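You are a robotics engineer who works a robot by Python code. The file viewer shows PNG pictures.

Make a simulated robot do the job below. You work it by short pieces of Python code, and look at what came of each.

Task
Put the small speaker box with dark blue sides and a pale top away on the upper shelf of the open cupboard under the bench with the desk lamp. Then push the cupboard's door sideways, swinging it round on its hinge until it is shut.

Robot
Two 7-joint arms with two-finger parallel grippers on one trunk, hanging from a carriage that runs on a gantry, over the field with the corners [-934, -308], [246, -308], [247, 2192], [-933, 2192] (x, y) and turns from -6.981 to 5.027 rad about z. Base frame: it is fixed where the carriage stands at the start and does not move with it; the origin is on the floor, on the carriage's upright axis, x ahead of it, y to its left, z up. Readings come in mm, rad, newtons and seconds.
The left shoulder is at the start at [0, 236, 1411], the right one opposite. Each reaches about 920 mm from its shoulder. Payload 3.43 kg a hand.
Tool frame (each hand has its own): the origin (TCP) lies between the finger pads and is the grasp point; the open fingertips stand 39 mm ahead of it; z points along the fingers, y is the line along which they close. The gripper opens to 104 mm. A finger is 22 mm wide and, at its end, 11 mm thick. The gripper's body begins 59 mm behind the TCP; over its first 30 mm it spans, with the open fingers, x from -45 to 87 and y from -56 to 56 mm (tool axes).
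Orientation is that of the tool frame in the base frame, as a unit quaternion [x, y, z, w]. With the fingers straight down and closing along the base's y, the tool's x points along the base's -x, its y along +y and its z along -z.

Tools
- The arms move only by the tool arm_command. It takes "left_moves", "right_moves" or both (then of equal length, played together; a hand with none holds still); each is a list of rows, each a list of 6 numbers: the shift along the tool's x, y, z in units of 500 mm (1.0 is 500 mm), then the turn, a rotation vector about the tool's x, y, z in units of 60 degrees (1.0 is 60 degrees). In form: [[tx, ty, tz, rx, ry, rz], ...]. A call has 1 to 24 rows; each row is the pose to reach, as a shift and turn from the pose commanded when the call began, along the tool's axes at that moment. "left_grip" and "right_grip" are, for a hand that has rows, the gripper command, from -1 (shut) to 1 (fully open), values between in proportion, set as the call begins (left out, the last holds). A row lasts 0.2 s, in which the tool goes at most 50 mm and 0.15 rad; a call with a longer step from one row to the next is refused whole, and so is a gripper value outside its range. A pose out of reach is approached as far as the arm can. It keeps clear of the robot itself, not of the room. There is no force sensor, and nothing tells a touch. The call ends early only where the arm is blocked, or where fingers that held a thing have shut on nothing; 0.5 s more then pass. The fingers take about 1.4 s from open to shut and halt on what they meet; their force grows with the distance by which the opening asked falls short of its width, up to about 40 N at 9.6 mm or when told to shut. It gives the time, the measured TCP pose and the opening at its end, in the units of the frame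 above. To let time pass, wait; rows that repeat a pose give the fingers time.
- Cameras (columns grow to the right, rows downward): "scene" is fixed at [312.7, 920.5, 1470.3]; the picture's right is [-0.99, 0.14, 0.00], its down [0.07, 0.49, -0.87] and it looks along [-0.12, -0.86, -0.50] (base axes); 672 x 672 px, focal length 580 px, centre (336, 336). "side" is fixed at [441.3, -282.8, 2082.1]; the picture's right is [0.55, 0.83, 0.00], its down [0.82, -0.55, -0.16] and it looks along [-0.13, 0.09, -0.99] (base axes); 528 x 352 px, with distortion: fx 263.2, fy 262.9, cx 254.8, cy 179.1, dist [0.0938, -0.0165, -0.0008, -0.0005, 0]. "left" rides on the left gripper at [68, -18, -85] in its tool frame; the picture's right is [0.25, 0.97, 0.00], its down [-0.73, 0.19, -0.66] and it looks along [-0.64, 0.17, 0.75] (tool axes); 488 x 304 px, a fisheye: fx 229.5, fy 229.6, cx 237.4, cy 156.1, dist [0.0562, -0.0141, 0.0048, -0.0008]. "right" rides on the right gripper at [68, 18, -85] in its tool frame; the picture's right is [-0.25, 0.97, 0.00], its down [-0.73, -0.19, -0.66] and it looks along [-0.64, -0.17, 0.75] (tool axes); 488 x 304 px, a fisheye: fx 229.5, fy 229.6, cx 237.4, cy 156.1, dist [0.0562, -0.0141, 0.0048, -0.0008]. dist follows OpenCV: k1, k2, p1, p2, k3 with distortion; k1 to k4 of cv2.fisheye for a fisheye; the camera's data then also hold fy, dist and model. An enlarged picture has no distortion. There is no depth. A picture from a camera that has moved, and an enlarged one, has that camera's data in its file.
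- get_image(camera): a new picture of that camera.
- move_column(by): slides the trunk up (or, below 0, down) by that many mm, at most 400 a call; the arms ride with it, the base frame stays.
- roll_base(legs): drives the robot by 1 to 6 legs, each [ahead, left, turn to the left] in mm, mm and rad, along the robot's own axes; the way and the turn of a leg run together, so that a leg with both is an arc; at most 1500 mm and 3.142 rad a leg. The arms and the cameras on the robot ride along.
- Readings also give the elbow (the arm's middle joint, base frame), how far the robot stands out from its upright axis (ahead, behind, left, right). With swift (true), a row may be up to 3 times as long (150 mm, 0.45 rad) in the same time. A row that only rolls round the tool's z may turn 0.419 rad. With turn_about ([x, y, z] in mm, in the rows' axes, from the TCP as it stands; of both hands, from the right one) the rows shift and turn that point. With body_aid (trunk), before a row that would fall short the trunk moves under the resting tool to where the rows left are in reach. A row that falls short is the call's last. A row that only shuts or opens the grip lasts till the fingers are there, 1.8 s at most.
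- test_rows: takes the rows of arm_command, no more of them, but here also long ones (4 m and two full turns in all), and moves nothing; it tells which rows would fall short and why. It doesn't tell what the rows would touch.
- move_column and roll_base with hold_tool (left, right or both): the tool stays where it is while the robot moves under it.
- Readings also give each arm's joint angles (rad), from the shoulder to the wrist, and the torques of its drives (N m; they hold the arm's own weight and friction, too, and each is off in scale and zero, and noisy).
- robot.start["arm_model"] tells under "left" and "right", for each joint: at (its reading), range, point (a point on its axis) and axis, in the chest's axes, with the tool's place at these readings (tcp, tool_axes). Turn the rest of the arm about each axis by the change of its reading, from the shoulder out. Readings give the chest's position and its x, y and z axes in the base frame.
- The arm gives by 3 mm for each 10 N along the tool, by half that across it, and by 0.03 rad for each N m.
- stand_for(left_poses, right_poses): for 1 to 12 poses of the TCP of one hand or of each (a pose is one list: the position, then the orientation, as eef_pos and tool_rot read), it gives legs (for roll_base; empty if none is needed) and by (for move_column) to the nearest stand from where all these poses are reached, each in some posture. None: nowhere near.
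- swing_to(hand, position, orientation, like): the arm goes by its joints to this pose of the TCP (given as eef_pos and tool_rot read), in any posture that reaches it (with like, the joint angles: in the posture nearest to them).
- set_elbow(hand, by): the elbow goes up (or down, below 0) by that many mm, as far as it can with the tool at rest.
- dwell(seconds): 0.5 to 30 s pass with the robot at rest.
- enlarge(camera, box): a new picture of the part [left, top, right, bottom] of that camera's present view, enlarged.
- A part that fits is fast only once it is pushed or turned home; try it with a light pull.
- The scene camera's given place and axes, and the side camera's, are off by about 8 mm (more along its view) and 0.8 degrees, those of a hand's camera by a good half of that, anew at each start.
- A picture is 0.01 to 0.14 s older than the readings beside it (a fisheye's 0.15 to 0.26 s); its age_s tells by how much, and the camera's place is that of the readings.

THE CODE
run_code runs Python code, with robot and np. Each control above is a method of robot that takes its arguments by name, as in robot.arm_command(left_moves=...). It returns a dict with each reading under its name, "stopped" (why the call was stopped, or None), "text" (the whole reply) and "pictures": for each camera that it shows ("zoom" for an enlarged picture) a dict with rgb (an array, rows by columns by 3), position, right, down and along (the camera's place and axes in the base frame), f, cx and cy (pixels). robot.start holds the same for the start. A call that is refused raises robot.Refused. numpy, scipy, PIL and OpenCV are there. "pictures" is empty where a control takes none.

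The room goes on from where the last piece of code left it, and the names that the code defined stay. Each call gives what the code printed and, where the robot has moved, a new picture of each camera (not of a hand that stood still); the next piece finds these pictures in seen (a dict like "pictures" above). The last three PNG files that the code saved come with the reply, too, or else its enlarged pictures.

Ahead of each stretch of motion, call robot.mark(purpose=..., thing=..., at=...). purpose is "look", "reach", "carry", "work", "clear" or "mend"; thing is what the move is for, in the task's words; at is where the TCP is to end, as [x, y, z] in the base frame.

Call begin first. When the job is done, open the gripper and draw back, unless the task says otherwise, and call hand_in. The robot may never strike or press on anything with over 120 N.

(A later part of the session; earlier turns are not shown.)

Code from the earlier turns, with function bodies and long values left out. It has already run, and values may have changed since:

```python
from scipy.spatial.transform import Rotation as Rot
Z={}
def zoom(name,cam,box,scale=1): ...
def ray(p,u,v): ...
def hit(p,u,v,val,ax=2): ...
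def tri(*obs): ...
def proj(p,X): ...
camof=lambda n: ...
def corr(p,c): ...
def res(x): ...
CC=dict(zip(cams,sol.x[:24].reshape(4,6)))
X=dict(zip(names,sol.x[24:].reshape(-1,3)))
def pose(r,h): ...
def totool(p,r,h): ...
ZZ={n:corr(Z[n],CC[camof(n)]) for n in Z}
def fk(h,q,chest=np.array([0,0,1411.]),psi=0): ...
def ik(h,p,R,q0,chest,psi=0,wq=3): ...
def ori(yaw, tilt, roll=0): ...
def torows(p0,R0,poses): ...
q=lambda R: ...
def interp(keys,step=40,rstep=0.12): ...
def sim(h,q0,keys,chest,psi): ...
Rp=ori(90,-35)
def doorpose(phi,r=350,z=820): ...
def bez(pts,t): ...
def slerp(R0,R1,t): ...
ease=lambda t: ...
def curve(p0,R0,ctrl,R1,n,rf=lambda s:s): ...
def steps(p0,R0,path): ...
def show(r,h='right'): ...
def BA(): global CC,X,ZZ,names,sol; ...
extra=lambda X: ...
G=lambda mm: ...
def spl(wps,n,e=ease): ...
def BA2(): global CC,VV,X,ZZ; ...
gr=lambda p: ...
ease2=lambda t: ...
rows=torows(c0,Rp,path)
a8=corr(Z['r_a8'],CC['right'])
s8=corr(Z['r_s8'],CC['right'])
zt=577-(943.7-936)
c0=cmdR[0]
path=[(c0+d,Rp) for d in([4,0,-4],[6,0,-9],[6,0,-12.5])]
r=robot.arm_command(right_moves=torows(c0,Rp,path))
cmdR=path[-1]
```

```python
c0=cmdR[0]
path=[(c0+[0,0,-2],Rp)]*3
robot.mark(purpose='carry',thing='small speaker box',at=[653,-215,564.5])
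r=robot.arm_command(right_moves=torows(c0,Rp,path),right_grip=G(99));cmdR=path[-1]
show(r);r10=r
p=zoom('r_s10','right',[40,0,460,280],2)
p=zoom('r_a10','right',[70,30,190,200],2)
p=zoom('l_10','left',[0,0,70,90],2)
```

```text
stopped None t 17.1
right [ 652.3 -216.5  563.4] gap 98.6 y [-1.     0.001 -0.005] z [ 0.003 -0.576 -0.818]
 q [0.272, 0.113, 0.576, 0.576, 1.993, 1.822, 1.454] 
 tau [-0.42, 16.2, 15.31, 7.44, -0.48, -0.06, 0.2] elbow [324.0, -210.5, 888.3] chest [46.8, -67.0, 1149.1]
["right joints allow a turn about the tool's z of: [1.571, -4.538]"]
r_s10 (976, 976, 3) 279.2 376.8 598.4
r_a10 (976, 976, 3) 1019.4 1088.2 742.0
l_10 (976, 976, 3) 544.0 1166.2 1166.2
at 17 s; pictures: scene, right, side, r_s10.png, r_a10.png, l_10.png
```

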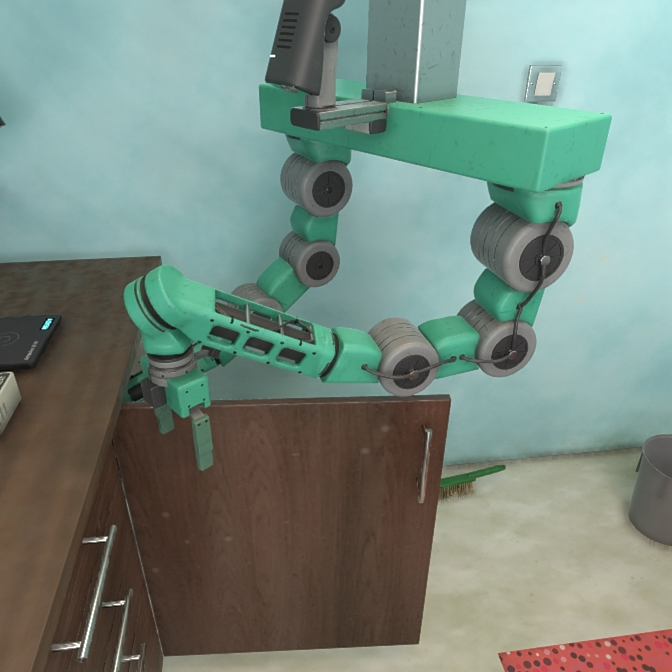

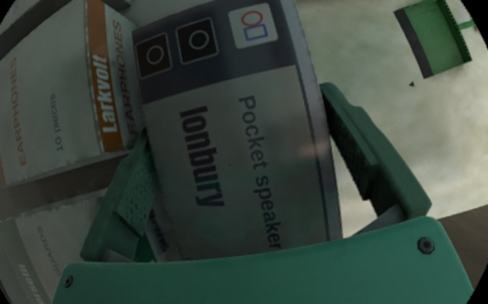

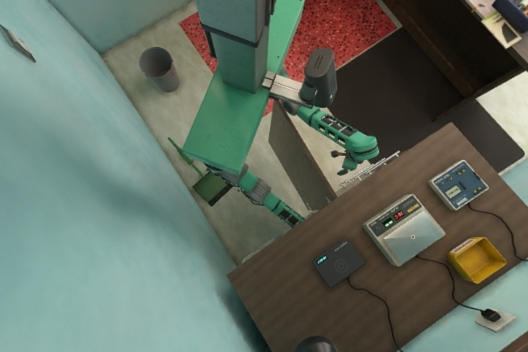

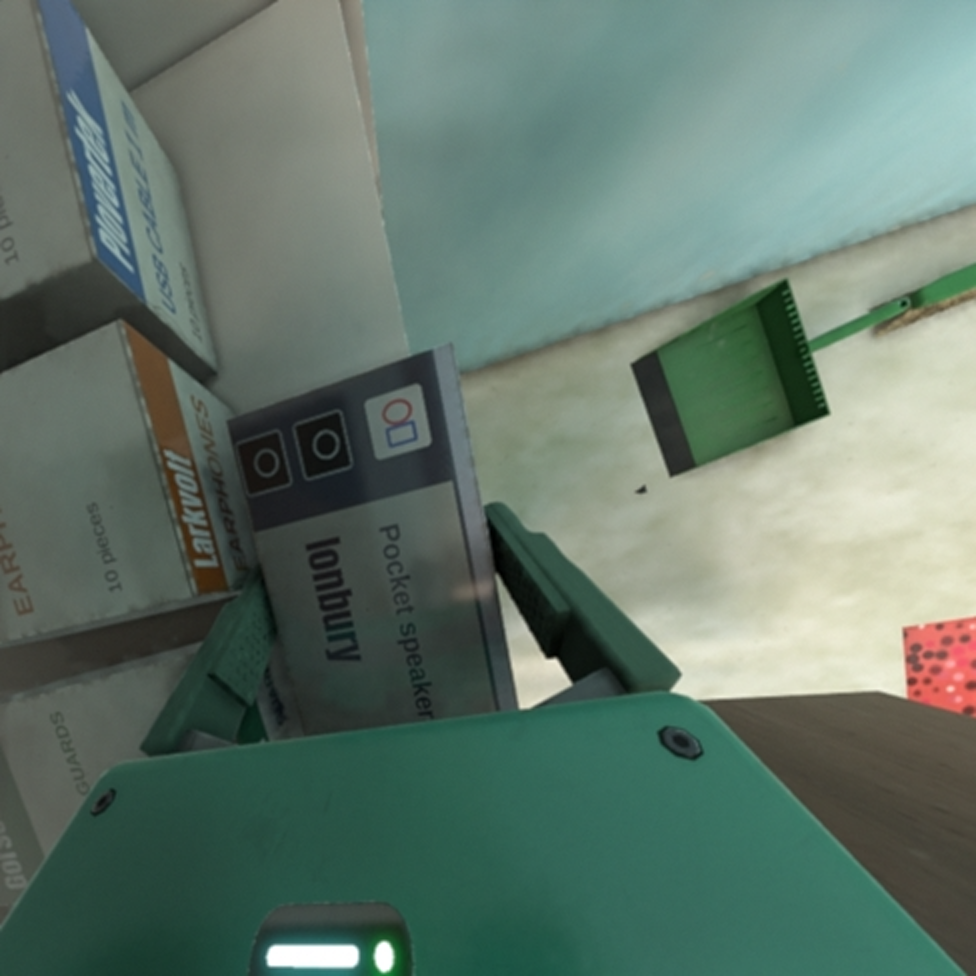

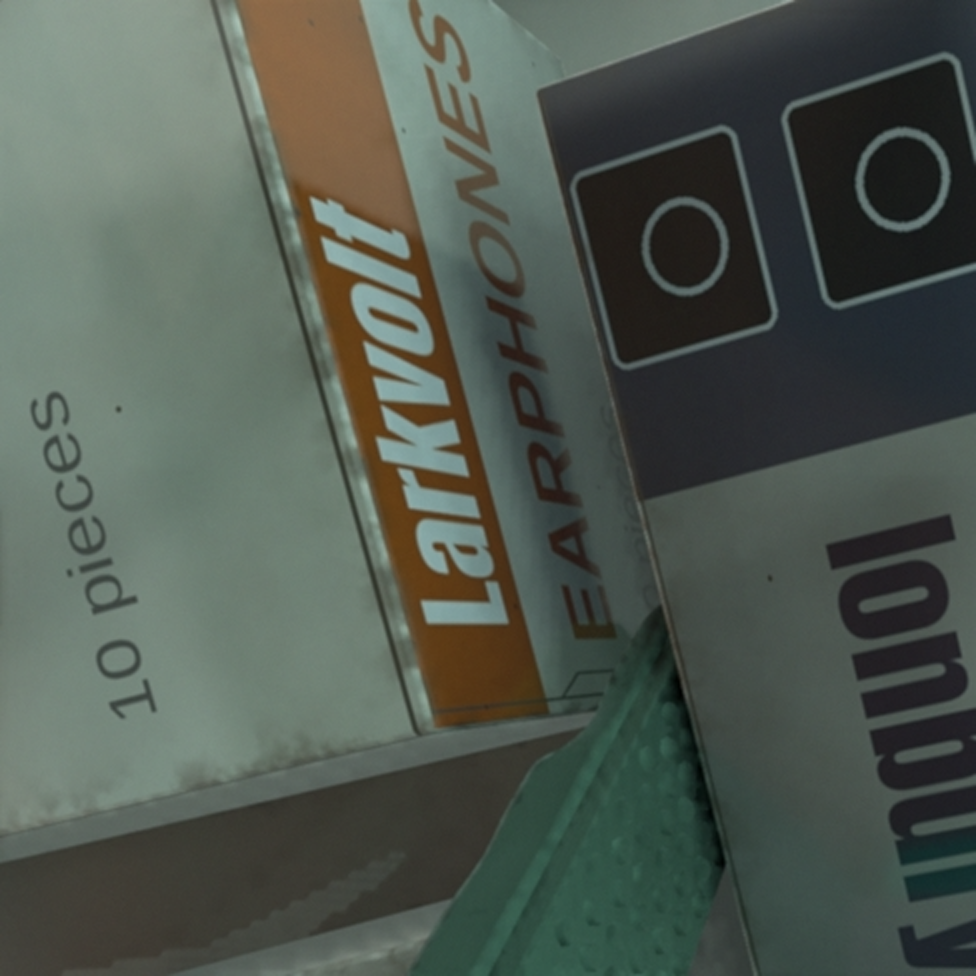

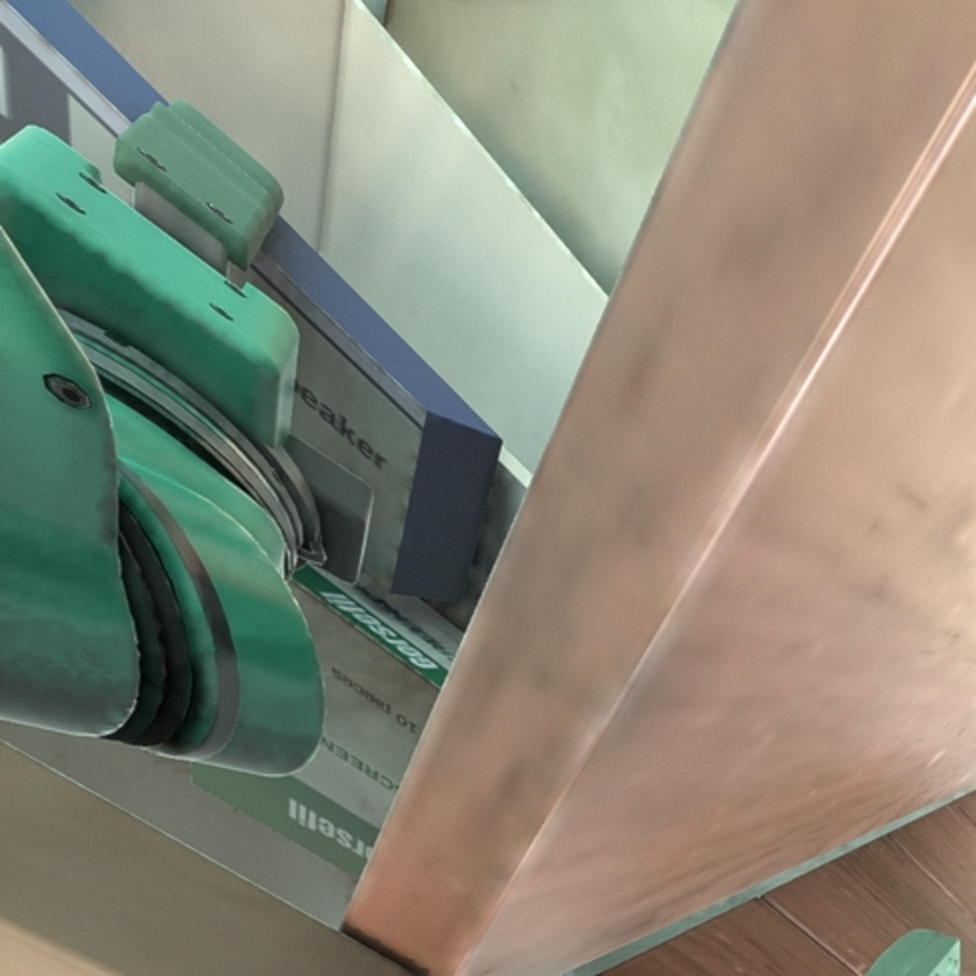

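```python
c0=cmdR[0];pv=np.array([-11,49.3,38.]);pv0=c0+Rp@pv
def pp_(dx,dz,a):
    R=Rot.from_euler('y',-a,degrees=True).as_matrix()@Rp
    return pv0+[dx,0,dz]-R@pv,R
path=[pp_(0,7,0),pp_(0,16,2),pp_(0.5,20,7),pp_(0.5,20,14),pp_(0.5,18,21),pp_(2,17,25),pp_(7,17,25),pp_(12,17,25),pp_(14.5,17,25)]
print(steps(c0,Rp,path),path[-1][0])
robot.mark(purpose='work',thing='small speaker box',at=list(path[-1][0]))
r=robot.arm_command(right_moves=torows(c0,Rp,path));cmdR=path[-1]
show(r);r11=r
t,R=pose(r,'right');print('pivot',t+R@pv)
p=zoom('r_s11','right',[40,0,460,280],2)
p=zoom('l_11','left',[0,0,70,90],2)
```

```text
(np.float64(10.780911221201928), 0.1221730476396031) [ 647.059 -215.     598.828]
stopped None t 19.2
right [ 645.3 -215.6  597.9] gap 98.6 y [-0.904 -0.001 -0.428] z [ 0.351 -0.575 -0.739]
 q [0.208, -0.26, 0.686, 0.965, 1.908, 1.606, 1.803] 
 tau [-0.76, 11.31, 15.14, 8.32, -0.74, -0.33, 0.16] elbow [235.6, -237.2, 860.1] chest [46.8, -67.0, 1149.1]
["right joints allow a turn about the tool's z of: [1.222, -5.061]"]
pivot [ 616.782 -228.491  542.982]
r_s11 (976, 976, 3) 279.2 376.8 598.4
l_11 (976, 976, 3) 544.0 1166.2 1166.2
at 19 s; pictures: scene, right, side, r_s11.png, l_11.png
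```

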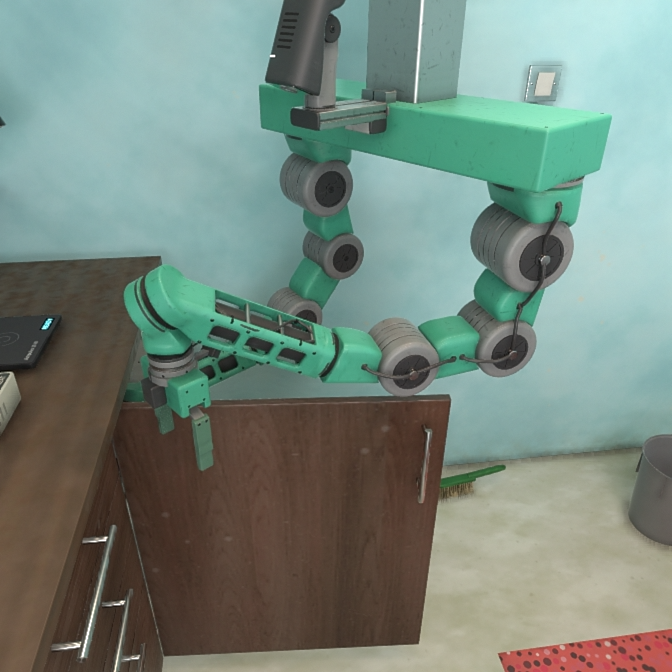

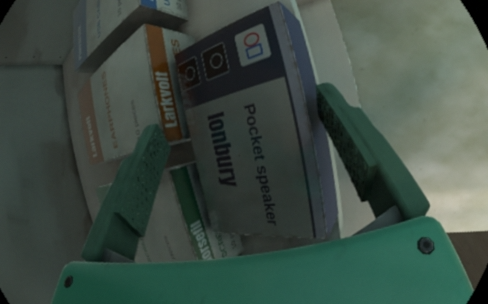

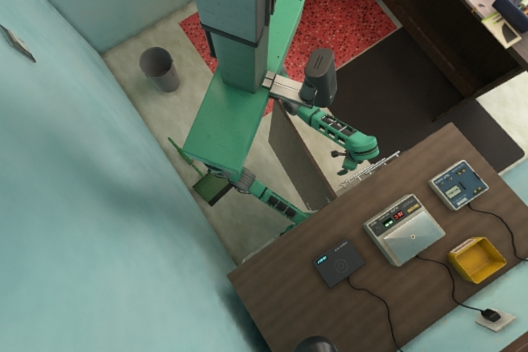

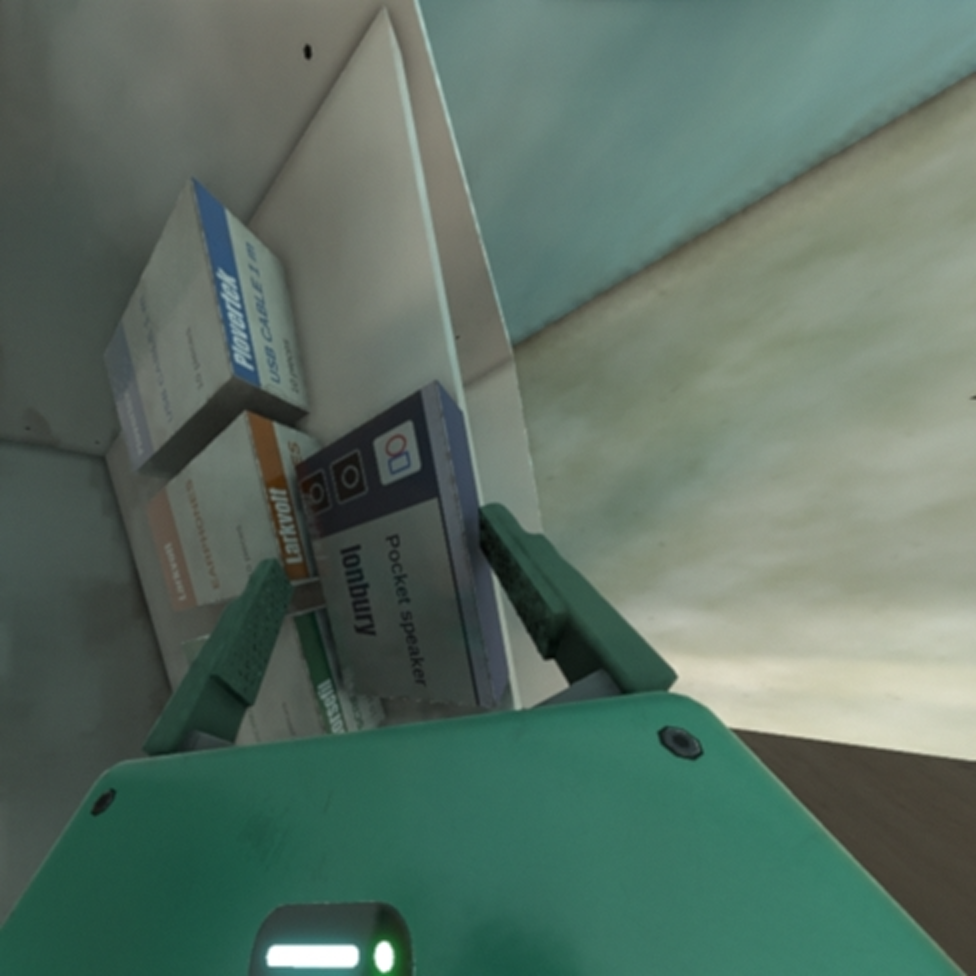

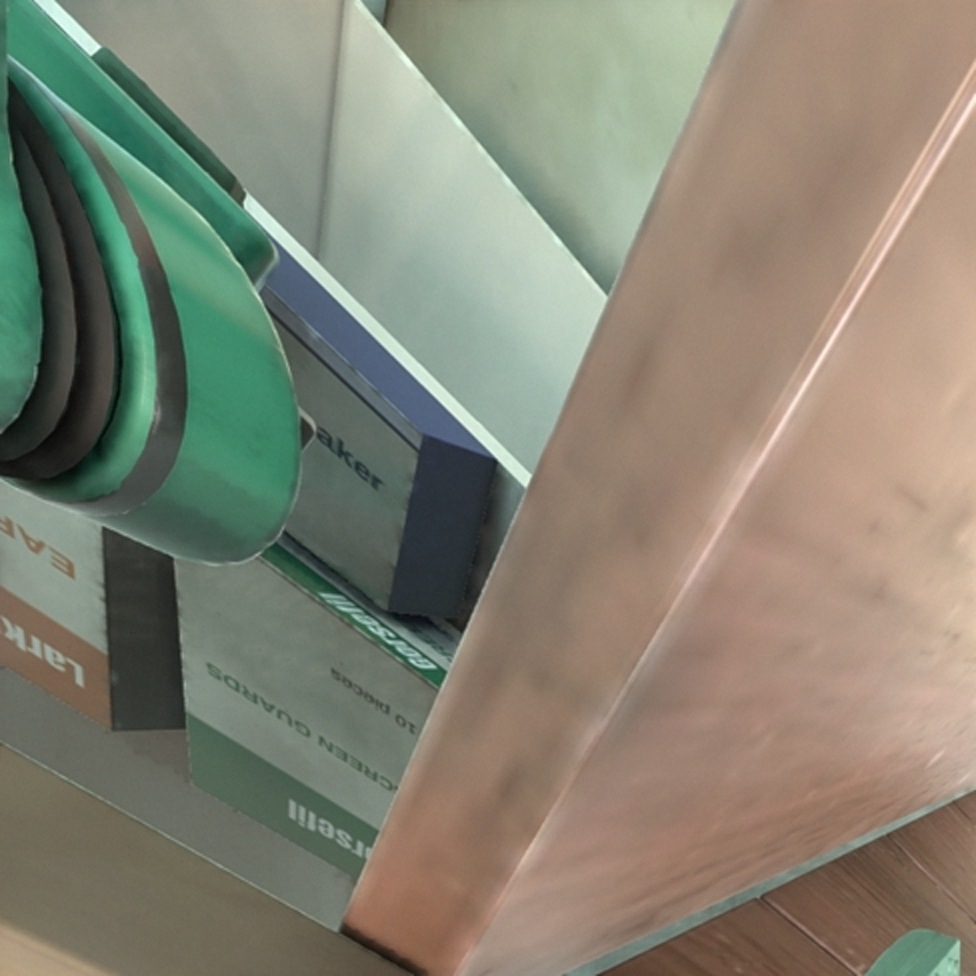

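```python
s11=corr(Z['r_s11'],CC['right'])
print('box top',[hit(s11,a,b,557).round(1) for a,b in[(437,380),(295,465),(495,708),(350,694)]],'bottom',[hit(s11,a,b,518.5).round(1) for a,b in[(462,410),(510,683)]])
print('stock',hit(s11,246,411,578).round(1),hit(s11,236,375,578).round(1))
psi=0.616;chN=np.array(r['chest position'])
c0,Rc=cmdR
Rout=ori(75,-15)
print('right')
qr=sim('right',r['right_joint angles'],[([500,-240,625],Rc),([445,-330,720],slerp(Rc,Rout,.5)),([445,-440,820],Rout)],chN,psi)
lt=corr(Z['l_top'],CC['left']);lh=ZZ['l_h2']
print('door top outer',[hit(lt,a,b,863).round(1) for a,b in[(386,835),(866,3)]],'inner',[hit(lt,a,b,863).round(1) for a,b in[(294,783),(629,3)]],[hit(lh,a,b,863).round(1) for a,b in[(313,474),(755,2),(243,402),(597,2)]])
print('drawer front bottom',[hit(lh,a,b,147).round(1) for a,b in[(733,340),(975,660)]],[hit(lt,a,b,147).round(1) for a,b in[(868,651),(975,772)]],hit(ZZ['scene_door'],190,968,147))
H=np.array([594,76.])
def doorpose(phi,r_=315,z=822,az1=-5,t0=10,t1=50,y0=35,y1=0,off=0):
    s=np.clip((phi-175)/95,0,1);tilt=t0+(t1-t0)*s**1.3;az=phi-270+az1*s+20*np.sin(np.pi*s)
    ax=np.array([np.sin(np.radians(az)),-np.cos(np.radians(az)),0])
    R=Rot.from_rotvec(ax*np.radians(tilt)).as_matrix()@ori(y0+(y1-y0)*s,0);a=np.radians(phi)
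    n=np.array([np.sin(a),-np.cos(a),0]);e=np.array([np.cos(a),np.sin(a),0])
    ext=max(-(R@np.array([sx*10,sy*8.5,0]))@n for sx in(-1,1) for sy in(-1,1))
    tip=np.r_[H,z]+r_*e+(9+ext+off)*n
    return tip-38*R[:,2],R
ch3=chN+[0,0,130]
for y1 in(35,0,-30):
    print('left y1',y1)
    ql=sim('left',r['left_joint angles'],[doorpose(175,off=40,y1=y1)]+[doorpose(p_,y1=y1) for p_ in(175,195,215,235,255,270)],ch3,psi)
```

```text
box top [array([ 617.8, -303.6,  557. ]), array([ 712.8, -305.2,  557. ]), array([ 620.1, -152. ,  557. ]), array([ 712.1, -153.3,  557. ])] bottom [array([ 617.9, -304.7,  518.5]), array([ 619.6, -147. ,  518.5])]
stock [ 720.  -334.4  578. ] [ 720.9 -354.8  578. ]
right
[ 500 -240  625] err 0.0 [ 0.08 -0.83  0.81  1.44  1.86  1.75  1.81] J3 [  80. -320. 1040.] J4 [ 110. -303.  877.] W [ 426. -117.  784.]
[ 445 -330  720] err 0.0 [ 0.52 -1.15  0.93  1.87  2.08  1.87  1.26] J3 [  36. -274. 1083.] J4 [  38. -274.  917.] W [ 414. -237.  911.]
[ 445 -440  820] err 0.0 [ 1.05 -1.13  1.43  1.62  1.99  2.36  0.44] J3 [  50. -198. 1080.] J4 [ 125. -233.  937.] W [ 459. -386. 1027.]
door top outer [array([561.7,  82.8, 863. ]), array([380.3,  98.1, 863. ])] inner [array([562. ,  64.9, 863. ]), array([402.6,  79.3, 863. ])] [array([558.7,  80.1, 863. ]), array([426.1,  92.4, 863. ]), array([558.7,  62.7, 863. ]), array([449.3,  72.9, 863. ])]
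drawer front bottom [array([585.7,  81.7, 147. ]), array([588.7, 310.6, 147. ])] [array([583.8,  86.7, 147. ]), array([573.3, 314. , 147. ])] [584.055  77.052 147.   ]
left y1 35
[286. 172. 859.] err 0.0 [-0.4  -0.45  0.78  1.55  2.34  2.49  2.61] J3 [-158.  111. 1133.] J4 [-72. 129. 992.] W [ 289.  209. 1071.]
[283. 132. 859.] err 0.0 [-0.5  -0.47  0.75  1.6   2.36  2.47  2.73] J3 [-162.  117. 1135.] J4 [-81. 127. 990.] W [ 286.  169. 1071.]
[280.  23. 859.] err 15.0 [-0.75 -0.01 -0.21  2.21  2.46  2.42  3.  ] J3 [ -91.  126. 1117.] J4 [-88. 125. 951.] W [ 267.   79. 1071.]
[314. -82. 857.] err 73.5 [-0.97  0.21 -0.23  2.06  2.34  2.47  3.  ] J3 [ -59.  114. 1121.] J4 [-27. 102. 958.] W [ 305.  -21. 1094.]
[ 379. -165.  854.] err 122.0 [-1.09  0.42 -0.23  1.81  2.38  2.28  3.  ] J3 [ -31.   96. 1131.] J4 [ 29.  65. 980.] W [ 347.  -98. 1104.]
[ 469. -219.  850.] err 152.5 [-1.04  0.53 -0.23  1.53  2.86  1.61  3.  ] J3 [ -15.   92. 1140.] J4 [ 62.  57. 997.] W [ 403.  -96. 1058.]
[ 548. -236.  846.] err 167.0 [-1.05  0.69 -0.23  1.29  2.86  1.37  3.  ] J3 [   4.   83. 1154.] J4 [  99.   38. 1026.] W [ 442. -119. 1055.]
left y1 0
[286. 172. 859.] err 0.0 [-0.4  -0.45  0.78  1.55  2.34  2.49  2.61] J3 [-158.  111. 1133.] J4 [-72. 129. 992.] W [ 289.  209. 1071.]
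[283. 132. 859.] err 0.0 [-0.5  -0.47  0.75  1.6   2.36  2.47  2.73] J3 [-162.  117. 1135.] J4 [-81. 127. 990.] W [ 286.  169. 1071.]
[280.  22. 859.] err 2.1 [-0.77 -0.14 -0.02  2.13  2.53  2.29  3.  ] J3 [-111.  129. 1119.] J4 [-100.  127.  953.] W [ 257.   74. 1066.]
[313. -80. 857.] err 43.3 [-0.98  0.11 -0.23  2.11  2.56  2.16  3.  ] J3 [ -73.  119. 1118.] J4 [-55. 113. 953.] W [ 281.  -15. 1073.]
[ 378. -164.  854.] err 68.5 [-1.11  0.3  -0.23  1.87  2.59  1.88  3.  ] J3 [ -48.  103. 1125.] J4 [ -4.  79. 966.] W [ 316.  -95. 1067.]
[ 470. -219.  850.] err 78.9 [-1.14  0.49 -0.23  1.54  2.73  1.43  3.  ] J3 [ -23.   88. 1136.] J4 [ 44.  49. 990.] W [ 370. -137. 1040.]
[ 549. -236.  846.] err 80.3 [-1.11  0.65 -0.23  1.22  2.86  1.02  3.  ] J3 [  -3.   79. 1151.] J4 [  86.   32. 1019.] W [ 420. -146. 1010.]
left y1 -30
[286. 172. 859.] err 0.0 [-0.4  -0.45  0.78  1.55  2.34  2.49  2.61] J3 [-158.  111. 1133.] J4 [-72. 129. 992.] W [ 289.  209. 1071.]
[283. 132. 859.] err 0.0 [-0.5  -0.47  0.75  1.6   2.36  2.47  2.73] J3 [-162.  117. 1135.] J4 [-81. 127. 990.] W [ 286.  169. 1071.]
[281.  21. 859.] err 0.0 [-0.77 -0.5   0.63  1.76  2.61  2.15  2.97] J3 [-167.  138. 1138.] J4 [-109.  129.  982.] W [ 256.   72. 1066.]
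[313. -79. 857.] err 14.8 [-1.02  0.04 -0.23  2.14  2.62  1.97  3.  ] J3 [ -83.  123. 1118.] J4 [-76. 120. 952.] W [ 258.  -22. 1060.]
[ 378. -164.  854.] err 22.3 [-1.18  0.24 -0.23  1.89  2.56  1.68  3.  ] J3 [ -57.  105. 1122.] J4 [-24.  84. 961.] W [ 286. -115. 1047.]
[ 471. -220.  850.] err 19.9 [-1.24  0.48 -0.23  1.5   2.5   1.33  3.  ] J3 [ -29.   82. 1136.] J4 [ 34.  37. 989.] W [ 341. -183. 1021.]
[ 548. -236.  846.] err 21.9 [-1.22  0.68 -0.23  1.15  2.46  1.03  3.  ] J3 [  -6.   68. 1154.] J4 [  81.    9. 1024.] W [ 392. -205.  999.]
at 19 s; pictures: none, as the robot has not moved
```

```python
wp=[list(c0)+[0],[590,-220,608,0],[490,-255,635,.12],[445,-340,725,.55],[440,-440,825,1]]
path=[(w[:3],slerp(Rc,Rout,w[3])) for w in spl(wp,12)]
for p_,R_ in path: print(p_.round(),'rear tip',(p_+R_@[0,-62,39]).round(),'wrist',(p_-214.5*R_[:,2]).round())
print(steps(c0,Rc,path))
robot.mark(purpose='clear',thing='small speaker box',at=list(path[-1][0]))
r=robot.arm_command(right_moves=torows(c0,Rc,path));cmdR=path[-1]
show(r);r12=r
p=zoom('l_12','left',[0,0,130,150],2)
for y1 in(-55,-75):
    print('left y1',y1)
    kw=dict(y0=-5,y1=y1,z=812,t1=55)
    ql=sim('left',r['left_joint angles'],[doorpose(175,off=40,**kw)]+[doorpose(p_,**kw) for p_ in(175,195,215,235,255,270)],ch3,psi)
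```

```text
[ 624. -216.  602.] rear tip [ 694. -238.  599.] wrist [550. -93. 761.]
[ 595. -219.  607.] rear tip [ 664. -242.  604.] wrist [520. -96. 766.]
[ 558. -226.  614.] rear tip [ 628. -249.  611.] wrist [ 485. -104.  774.]
[ 517. -240.  624.] rear tip [ 586. -263.  619.] wrist [ 448. -120.  788.]
[ 486. -258.  638.] rear tip [ 555. -282.  630.] wrist [ 423. -142.  807.]
[ 465. -285.  665.] rear tip [ 533. -309.  653.] wrist [ 413. -176.  843.]
[ 450. -317.  700.] rear tip [ 516. -343.  682.] wrist [ 413. -219.  888.]
[ 444. -347.  733.] rear tip [ 508. -374.  709.] wrist [ 421. -261.  928.]
[ 442. -376.  761.] rear tip [ 504. -402.  733.] wrist [ 431. -299.  961.]
[ 441. -401.  787.] rear tip [ 501. -428.  755.] wrist [ 440. -334.  991.]
[ 440. -423.  809.] rear tip [ 499. -449.  773.] wrist [ 448. -364. 1015.]
[ 440. -440.  825.] rear tip [ 497. -466.  787.] wrist [ 454. -386. 1032.]
(np.float64(50.02147398689322), 0.09879947548007303)
stopped None t 22.1
right [ 438.4 -439.6  824.1] gap 98.6 y [-0.967  0.255 -0.009] z [-0.057 -0.251 -0.966]
 q [1.054, -1.143, 1.41, 1.674, 1.967, 2.395, 0.396] 
 tau [-0.43, 2.89, 13.9, 8.65, -0.2, -0.27, 0.18] elbow [121.4, -232.1, 931.0] chest [46.5, -67.6, 1142.1]
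["right joints allow a turn about the tool's z of: [2.967, -3.316]"]
l_12 (976, 976, 3) 461.2 988.6 988.6
left y1 -55
[286. 167. 849.] err 0.0 [-0.41 -0.53  0.91  1.44  2.42  2.38  2.  ] J3 [-170.  109. 1140.] J4 [ -77.  128. 1004.] W [ 289.  204. 1061.]
[282. 127. 849.] err 0.0 [-0.51 -0.56  0.89  1.49  2.44  2.36  2.12] J3 [-174.  117. 1142.] J4 [ -86.  126. 1001.] W [ 286.  164. 1061.]
[280.  24. 849.] err 0.0 [-0.76 -0.6   0.78  1.66  2.68  2.06  2.36] J3 [-181.  138. 1146.] J4 [-116.  129.  993.] W [ 254.   77. 1055.]
[311. -78. 847.] err 0.0 [-1.04 -0.51  0.69  1.64  2.73  1.68  2.61] J3 [-161.  158. 1138.] J4 [-100.  131.  985.] W [ 241.  -23. 1042.]
[ 379. -165.  843.] err 0.0 [-1.23 -0.24  0.6   1.4   2.58  1.39  2.74] J3 [-120.  147. 1122.] J4 [-45.  94. 984.] W [ 264. -123. 1019.]
[ 468. -219.  838.] err 0.0 [-1.28  0.12  0.45  1.06  2.41  1.1   2.82] J3 [ -74.  114. 1119.] J4 [  19.   41. 1002.] W [ 316. -193.  987.]
[ 547. -236.  834.] err 0.0 [-1.26  0.47  0.24  0.75  2.2   0.83  2.98] J3 [ -31.   82. 1135.] J4 [  76.    1. 1037.] W [ 372. -221.  957.]
left y1 -75
[286. 167. 849.] err 0.0 [-0.41 -0.53  0.91  1.44  2.42  2.38  2.  ] J3 [-170.  109. 1140.] J4 [ -77.  128. 1004.] W [ 289.  204. 1061.]
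[282. 127. 849.] err 0.0 [-0.51 -0.56  0.89  1.49  2.44  2.36  2.12] J3 [-174.  117. 1142.] J4 [ -86.  126. 1001.] W [ 286.  164. 1061.]
[280.  24. 849.] err 0.0 [-0.76 -0.61  0.79  1.65  2.68  2.05  2.29] J3 [-181.  138. 1146.] J4 [-116.  129.  994.] W [ 254.   77. 1055.]
[312. -78. 847.] err 0.0 [-1.04 -0.51  0.7   1.63  2.73  1.68  2.46] J3 [-161.  158. 1138.] J4 [-100.  130.  986.] W [ 241.  -24. 1042.]
[ 378. -164.  843.] err 0.0 [-1.23 -0.25  0.61  1.39  2.58  1.39  2.52] J3 [-122.  148. 1122.] J4 [-45.  95. 985.] W [ 263. -123. 1019.]
[ 468. -219.  838.] err 0.0 [-1.28  0.11  0.47  1.05  2.41  1.1   2.53] J3 [ -75.  115. 1118.] J4 [  19.   41. 1003.] W [ 316. -193.  987.]
[ 548. -236.  834.] err 0.0 [-1.26  0.47  0.26  0.73  2.2   0.83  2.64] J3 [ -31.   82. 1135.] J4 [  77.    1. 1039.] W [ 373. -221.  957.]
at 22 s; pictures: scene, right, side, l_12.png
```

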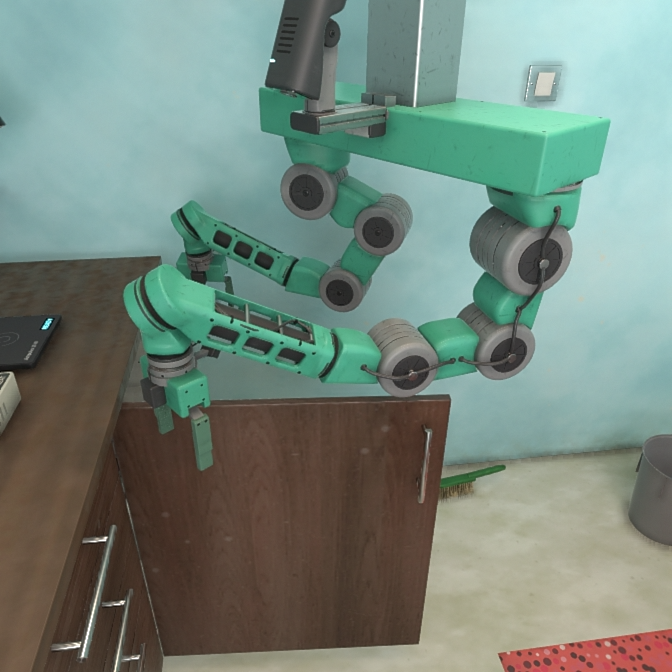

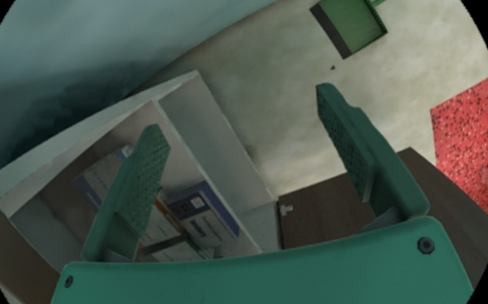

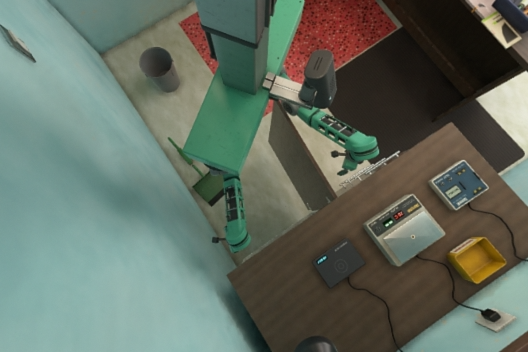

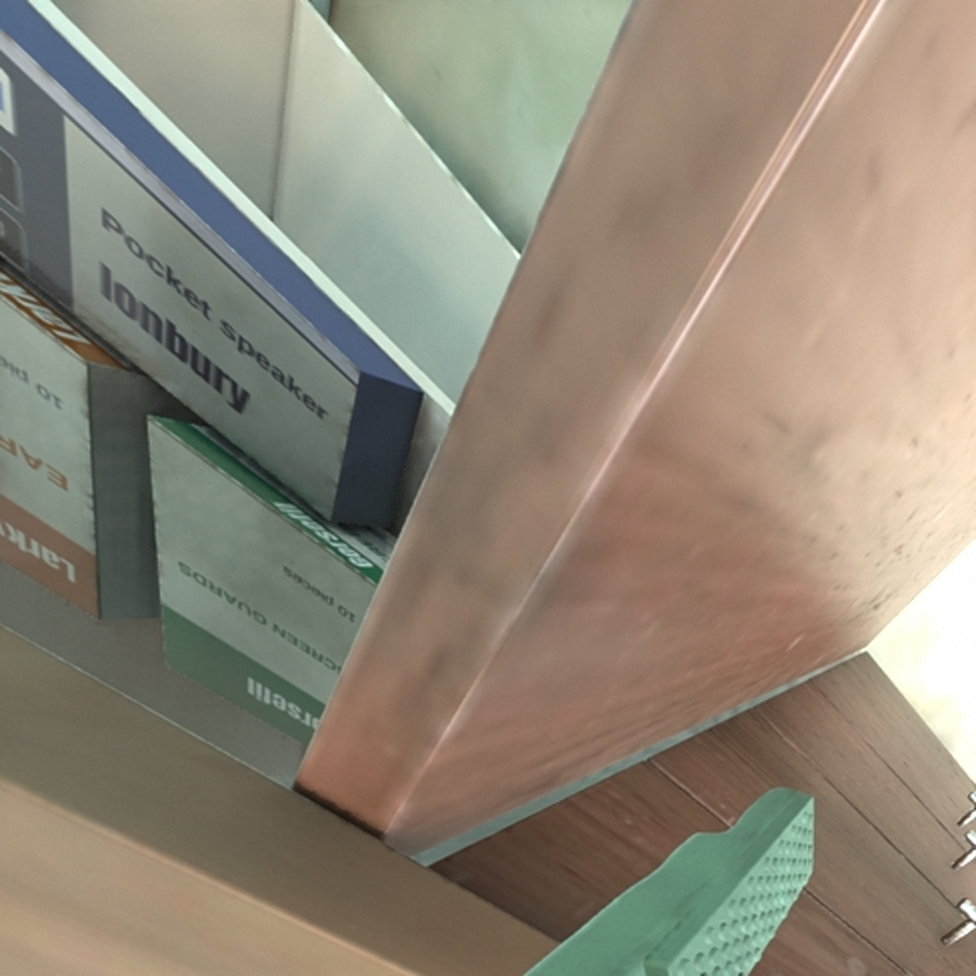

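```python
H=np.array([585,79.])
kw=dict(y0=-5,y1=-75,z=812,t1=55)
pre,Rpre=doorpose(175.2,off=-9+16,**kw)
robot.mark(purpose='clear',thing='small speaker box',at=[440,-440,960])
r=robot.move_column(by=135)
show(r);show(r,'left')
p0,R0=pose(r,'left')
path=curve(p0,R0,[[330,200,930],[290,185,855],pre],Rpre,9)
print(steps(p0,R0,path),pre)
robot.mark(purpose='reach',thing="cupboard's door",at=list(pre))
r=robot.arm_command(left_moves=torows(p0,R0,path),left_grip=-1);cmdL=path[-1]
show(r,'left')
p=zoom('scene_13','scene',[180,280,420,520],1.5)
```

```text
stopped None t 24.3
right [ 438.5 -438.7  959.5] gap 98.6 y [-0.967  0.257 -0.007] z [-0.06  -0.254 -0.965]
 q [1.052, -1.157, 1.428, 1.67, 1.967, 2.391, 0.4] 
 tau [-0.92, 2.7, 14.35, 8.69, -0.25, -0.1, 0.13] elbow [116.8, -230.6, 1065.7] chest [45.9, -66.8, 1275.5]
stopped None t 24.3
left [ 440.8  197.7 1041.1] gap 104.0 y [-0.579  0.815  0.   ] z [ 0.  0. -1.]
 q [-0.478, 0.124, 1.196, 0.738, 1.854, 2.852, 2.332] 
 tau [-0.06, 17.98, 16.66, 8.52, 0.01, 0.18, -0.04] elbow [94.4, 148.8, 1110.5] chest [45.9, -66.8, 1275.5]
(np.float64(44.82204146598322), 0.10083490132423174) [273.688 136.289 849.421]
stopped None t 26.6
left [273.4 137.7 849.2] gap 0.2 y [ 0.089  0.981 -0.173] z [-0.012 -0.173 -0.985]
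 q [-0.478, -0.728, 1.152, 1.347, 2.499, 2.269, 2.128] 
 tau [0.39, 7.18, 14.24, 8.86, 0.37, 0.19, -0.08] elbow [-96.5, 122.8, 1021.7] chest [47.0, -66.6, 1273.8]
["left joints allow a turn about the tool's z of: [5.236, -0.873]"]
scene_13 (1008, 1008, 3) 2434.5 655.2 235.20000000000002
at 27 s; pictures: scene, right, left, side, scene_13.png
```

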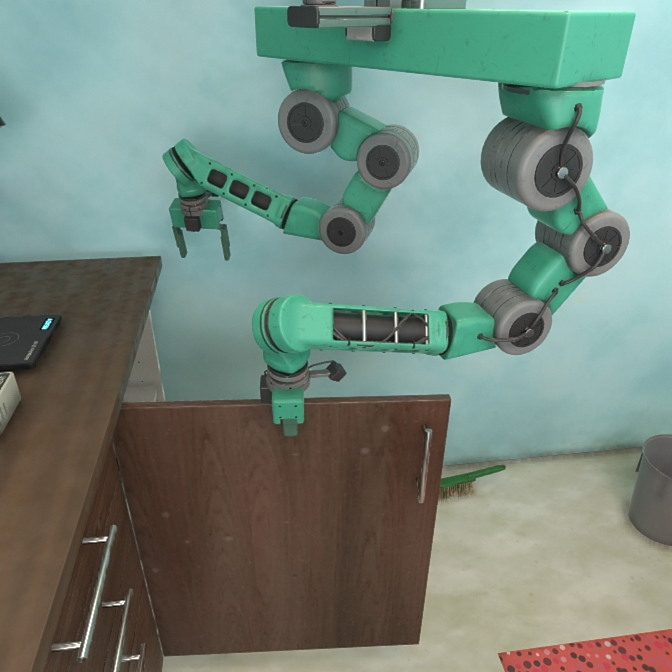

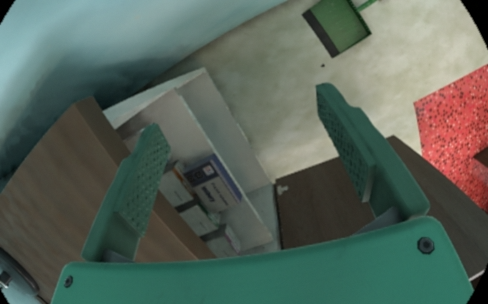

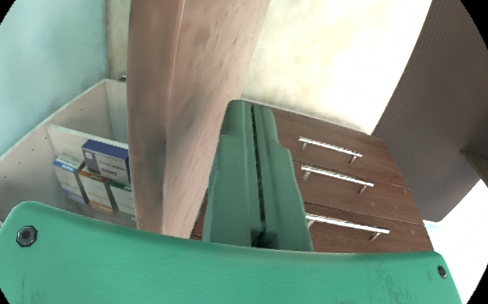

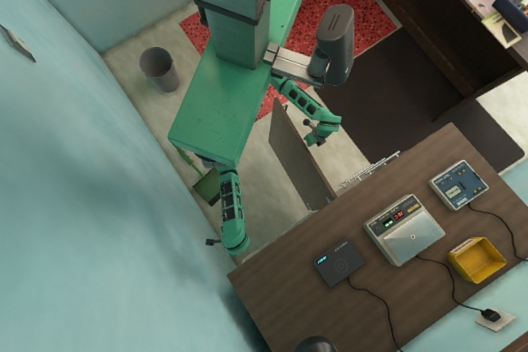

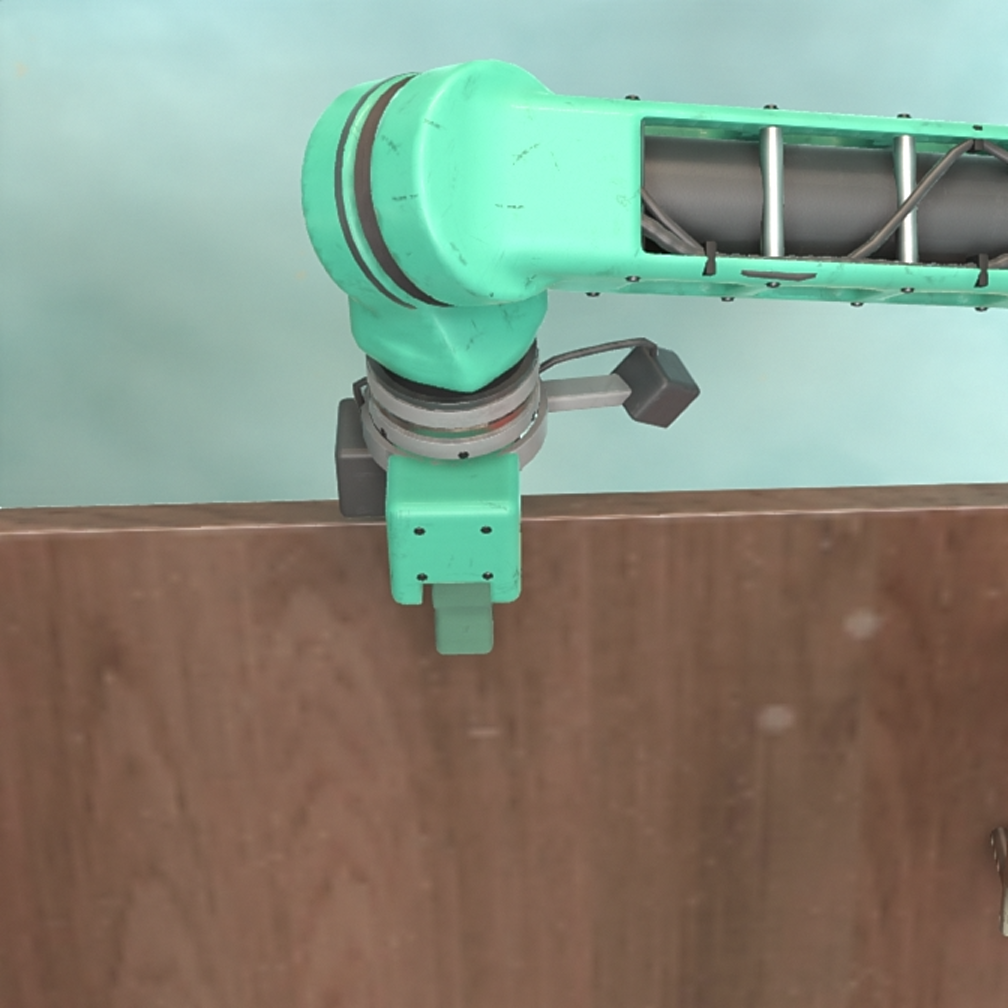

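```python
def boxpts(lo,hi,s=6): return np.array(np.meshgrid(*[np.linspace(a,b,int((b-a)/s)+2) for a,b in zip(lo,hi)])).reshape(3,-1).T
body=np.r_[boxpts([-27,-56,-115],[27,56,-59]),boxpts([-46,-28,-115],[-27,28,-62]),boxpts([55,-38,-112],[90,0,-70])]
fing=boxpts([-11,-13,-59],[11,13,5],3)
def dbox(P_,lo,hi): return np.linalg.norm(np.maximum(0,np.maximum(np.array(lo)-P_,P_-np.array(hi))),axis=1).min()
ease3=lambda t:0.15*t+0.85*(3*t*t-2*t**3)
phis=[172.3+(270-172.3)*ease3(k/24) for k in range(1,25)]
path=[doorpose(max(f_,175.2),off=-9+max(0,175.2-f_)*5.5,**kw) for f_ in phis]
print(steps(*cmdL,path))
for f_,(p_,R_) in zip(phis,path):
    f_=max(f_,175.2);a=np.radians(f_);M=np.array([[np.cos(a),np.sin(a),0],[np.sin(a),-np.cos(a),0],[0,0,1]])
    B=body@R_.T+p_;F=fing@R_.T+p_
    print(round(f_,1),p_.round(),'body-door %.0f fing-door %.0f body-bench %.0f fing-bench %.0f'%(dbox((B-np.r_[H,0])@M.T,[0,-18,147],[598,0,864]),dbox((F-np.r_[H,0])@M.T,[0,-18,147],[598,0,864]),dbox(B,[555,-530,868],[1200,700,899]),dbox(F,[555,-530,868],[1200,700,899])))
rows=torows(*cmdL,path)
print(robot.test_rows(left_moves=rows)['text'])
```

```text
(np.float64(32.18259721549727), 0.10957545413583239)
175.2 [273. 131. 849.] body-door 49 fing-door 12 body-bench 233 fing-bench 269
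175.2 [272. 121. 849.] body-door 47 fing-door 2 body-bench 234 fing-bench 270
177.7 [271. 108. 849.] body-door 47 fing-door 1 body-bench 235 fing-bench 272
180.9 [269.  91. 849.] body-door 48 fing-door 2 body-bench 237 fing-bench 273
184.7 [269.  72. 849.] body-door 48 fing-door 3 body-bench 238 fing-bench 273
188.9 [269.  50. 849.] body-door 48 fing-door 3 body-bench 238 fing-bench 272
193.6 [272.  26. 849.] body-door 47 fing-door 4 body-bench 238 fing-bench 269
198.7 [277.  -1. 848.] body-door 47 fing-door 6 body-bench 236 fing-bench 263
204.1 [284. -28. 848.] body-door 47 fing-door 7 body-bench 232 fing-bench 255
209.6 [295. -56. 847.] body-door 47 fing-door 9 body-bench 225 fing-bench 244
215.4 [309. -84. 846.] body-door 47 fing-door 11 body-bench 214 fing-bench 230
221.2 [ 326. -111.  846.] body-door 47 fing-door 13 body-bench 200 fing-bench 213
226.9 [ 346. -137.  845.] body-door 47 fing-door 15 body-bench 184 fing-bench 193
232.7 [ 367. -158.  844.] body-door 53 fing-door 16 body-bench 168 fing-bench 172
238.2 [ 389. -177.  843.] body-door 57 fing-door 17 body-bench 150 fing-bench 150
243.6 [ 413. -193.  841.] body-door 61 fing-door 18 body-bench 132 fing-bench 128
248.7 [ 436. -205.  840.] body-door 64 fing-door 19 body-bench 113 fing-bench 105
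253.4 [ 459. -215.  839.] body-door 66 fing-door 20 body-bench 95 fing-bench 83
257.6 [ 481. -223.  838.] body-door 68 fing-door 21 body-bench 78 fing-bench 63
261.4 [ 501. -227.  837.] body-door 69 fing-door 22 body-bench 63 fing-bench 45
264.6 [ 518. -231.  836.] body-door 70 fing-door 23 body-bench 49 fing-bench 32
267.1 [ 532. -232.  835.] body-door 69 fing-door 24 body-bench 39 fing-bench 24
269.0 [ 542. -233.  834.] body-door 69 fing-door 24 body-bench 31 fing-bench 19
270.0 [ 548. -233.  834.] body-door 69 fing-door 24 body-bench 26 fing-bench 16
every row is in reach
at 27 s; pictures: scene, side
```

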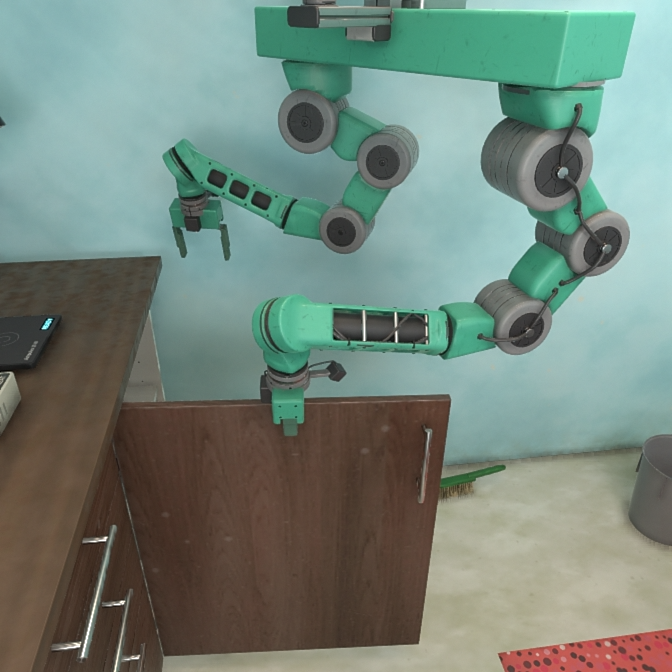

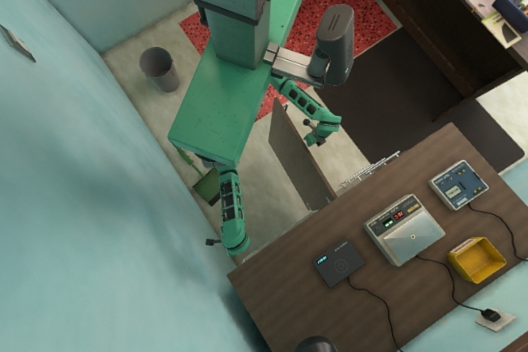

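```python
robot.mark(purpose='work',thing="cupboard's door",at=list(path[-1][0]))
r=robot.arm_command(left_moves=rows);cmdL=path[-1]
show(r,'left');print(cmdL[0],cmdL[1][:,2]);show(r)
p=zoom('r_14','right',[70,20,270,200],2)
p=zoom('scene_14','scene',[60,290,260,672],1.5)
p=zoom('l_14','left',[60,0,430,280],2)
```

```text
stopped None t 32.0
left [ 547.6 -232.4  832.9] gap 0.2 y [0.572 0.293 0.766] z [ 0.813 -0.077 -0.578]
 q [-1.251, 0.412, 0.386, 0.642, 2.211, 0.808, 2.639] 
 tau [0.06, 20.5, 16.66, 9.54, -0.39, -0.66, 0.0] elbow [77.3, 1.5, 1043.6] chest [45.9, -66.2, 1277.2]
["left joints allow a turn about the tool's z of: [5.934, -0.349]"]
[ 548.038 -233.287  833.796] [ 0.816 -0.071 -0.574]
stopped None t 32.0
right [ 437.7 -439.5  960.6] gap 98.6 y [-0.967  0.257 -0.007] z [-0.06  -0.254 -0.965]
 q [1.052, -1.169, 1.438, 1.663, 1.979, 2.375, 0.414] 
 tau [-0.79, 3.22, 14.23, 8.2, -0.21, -0.12, 0.17] elbow [117.9, -227.7, 1070.3] chest [45.9, -66.2, 1277.2]
["left joints allow a turn about the tool's z of: [5.934, -0.349]"]
r_14 (976, 976, 3) 851.2 840.6 731.8
scene_14 (1008, 1008, 3) 1529.5500000000002 886.6500000000001 121.35000000000001
l_14 (976, 976, 3) 402.2 455.0 544.4
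at 32 s; pictures: scene, left, side, r_14.png, scene_14.png, l_14.png
```

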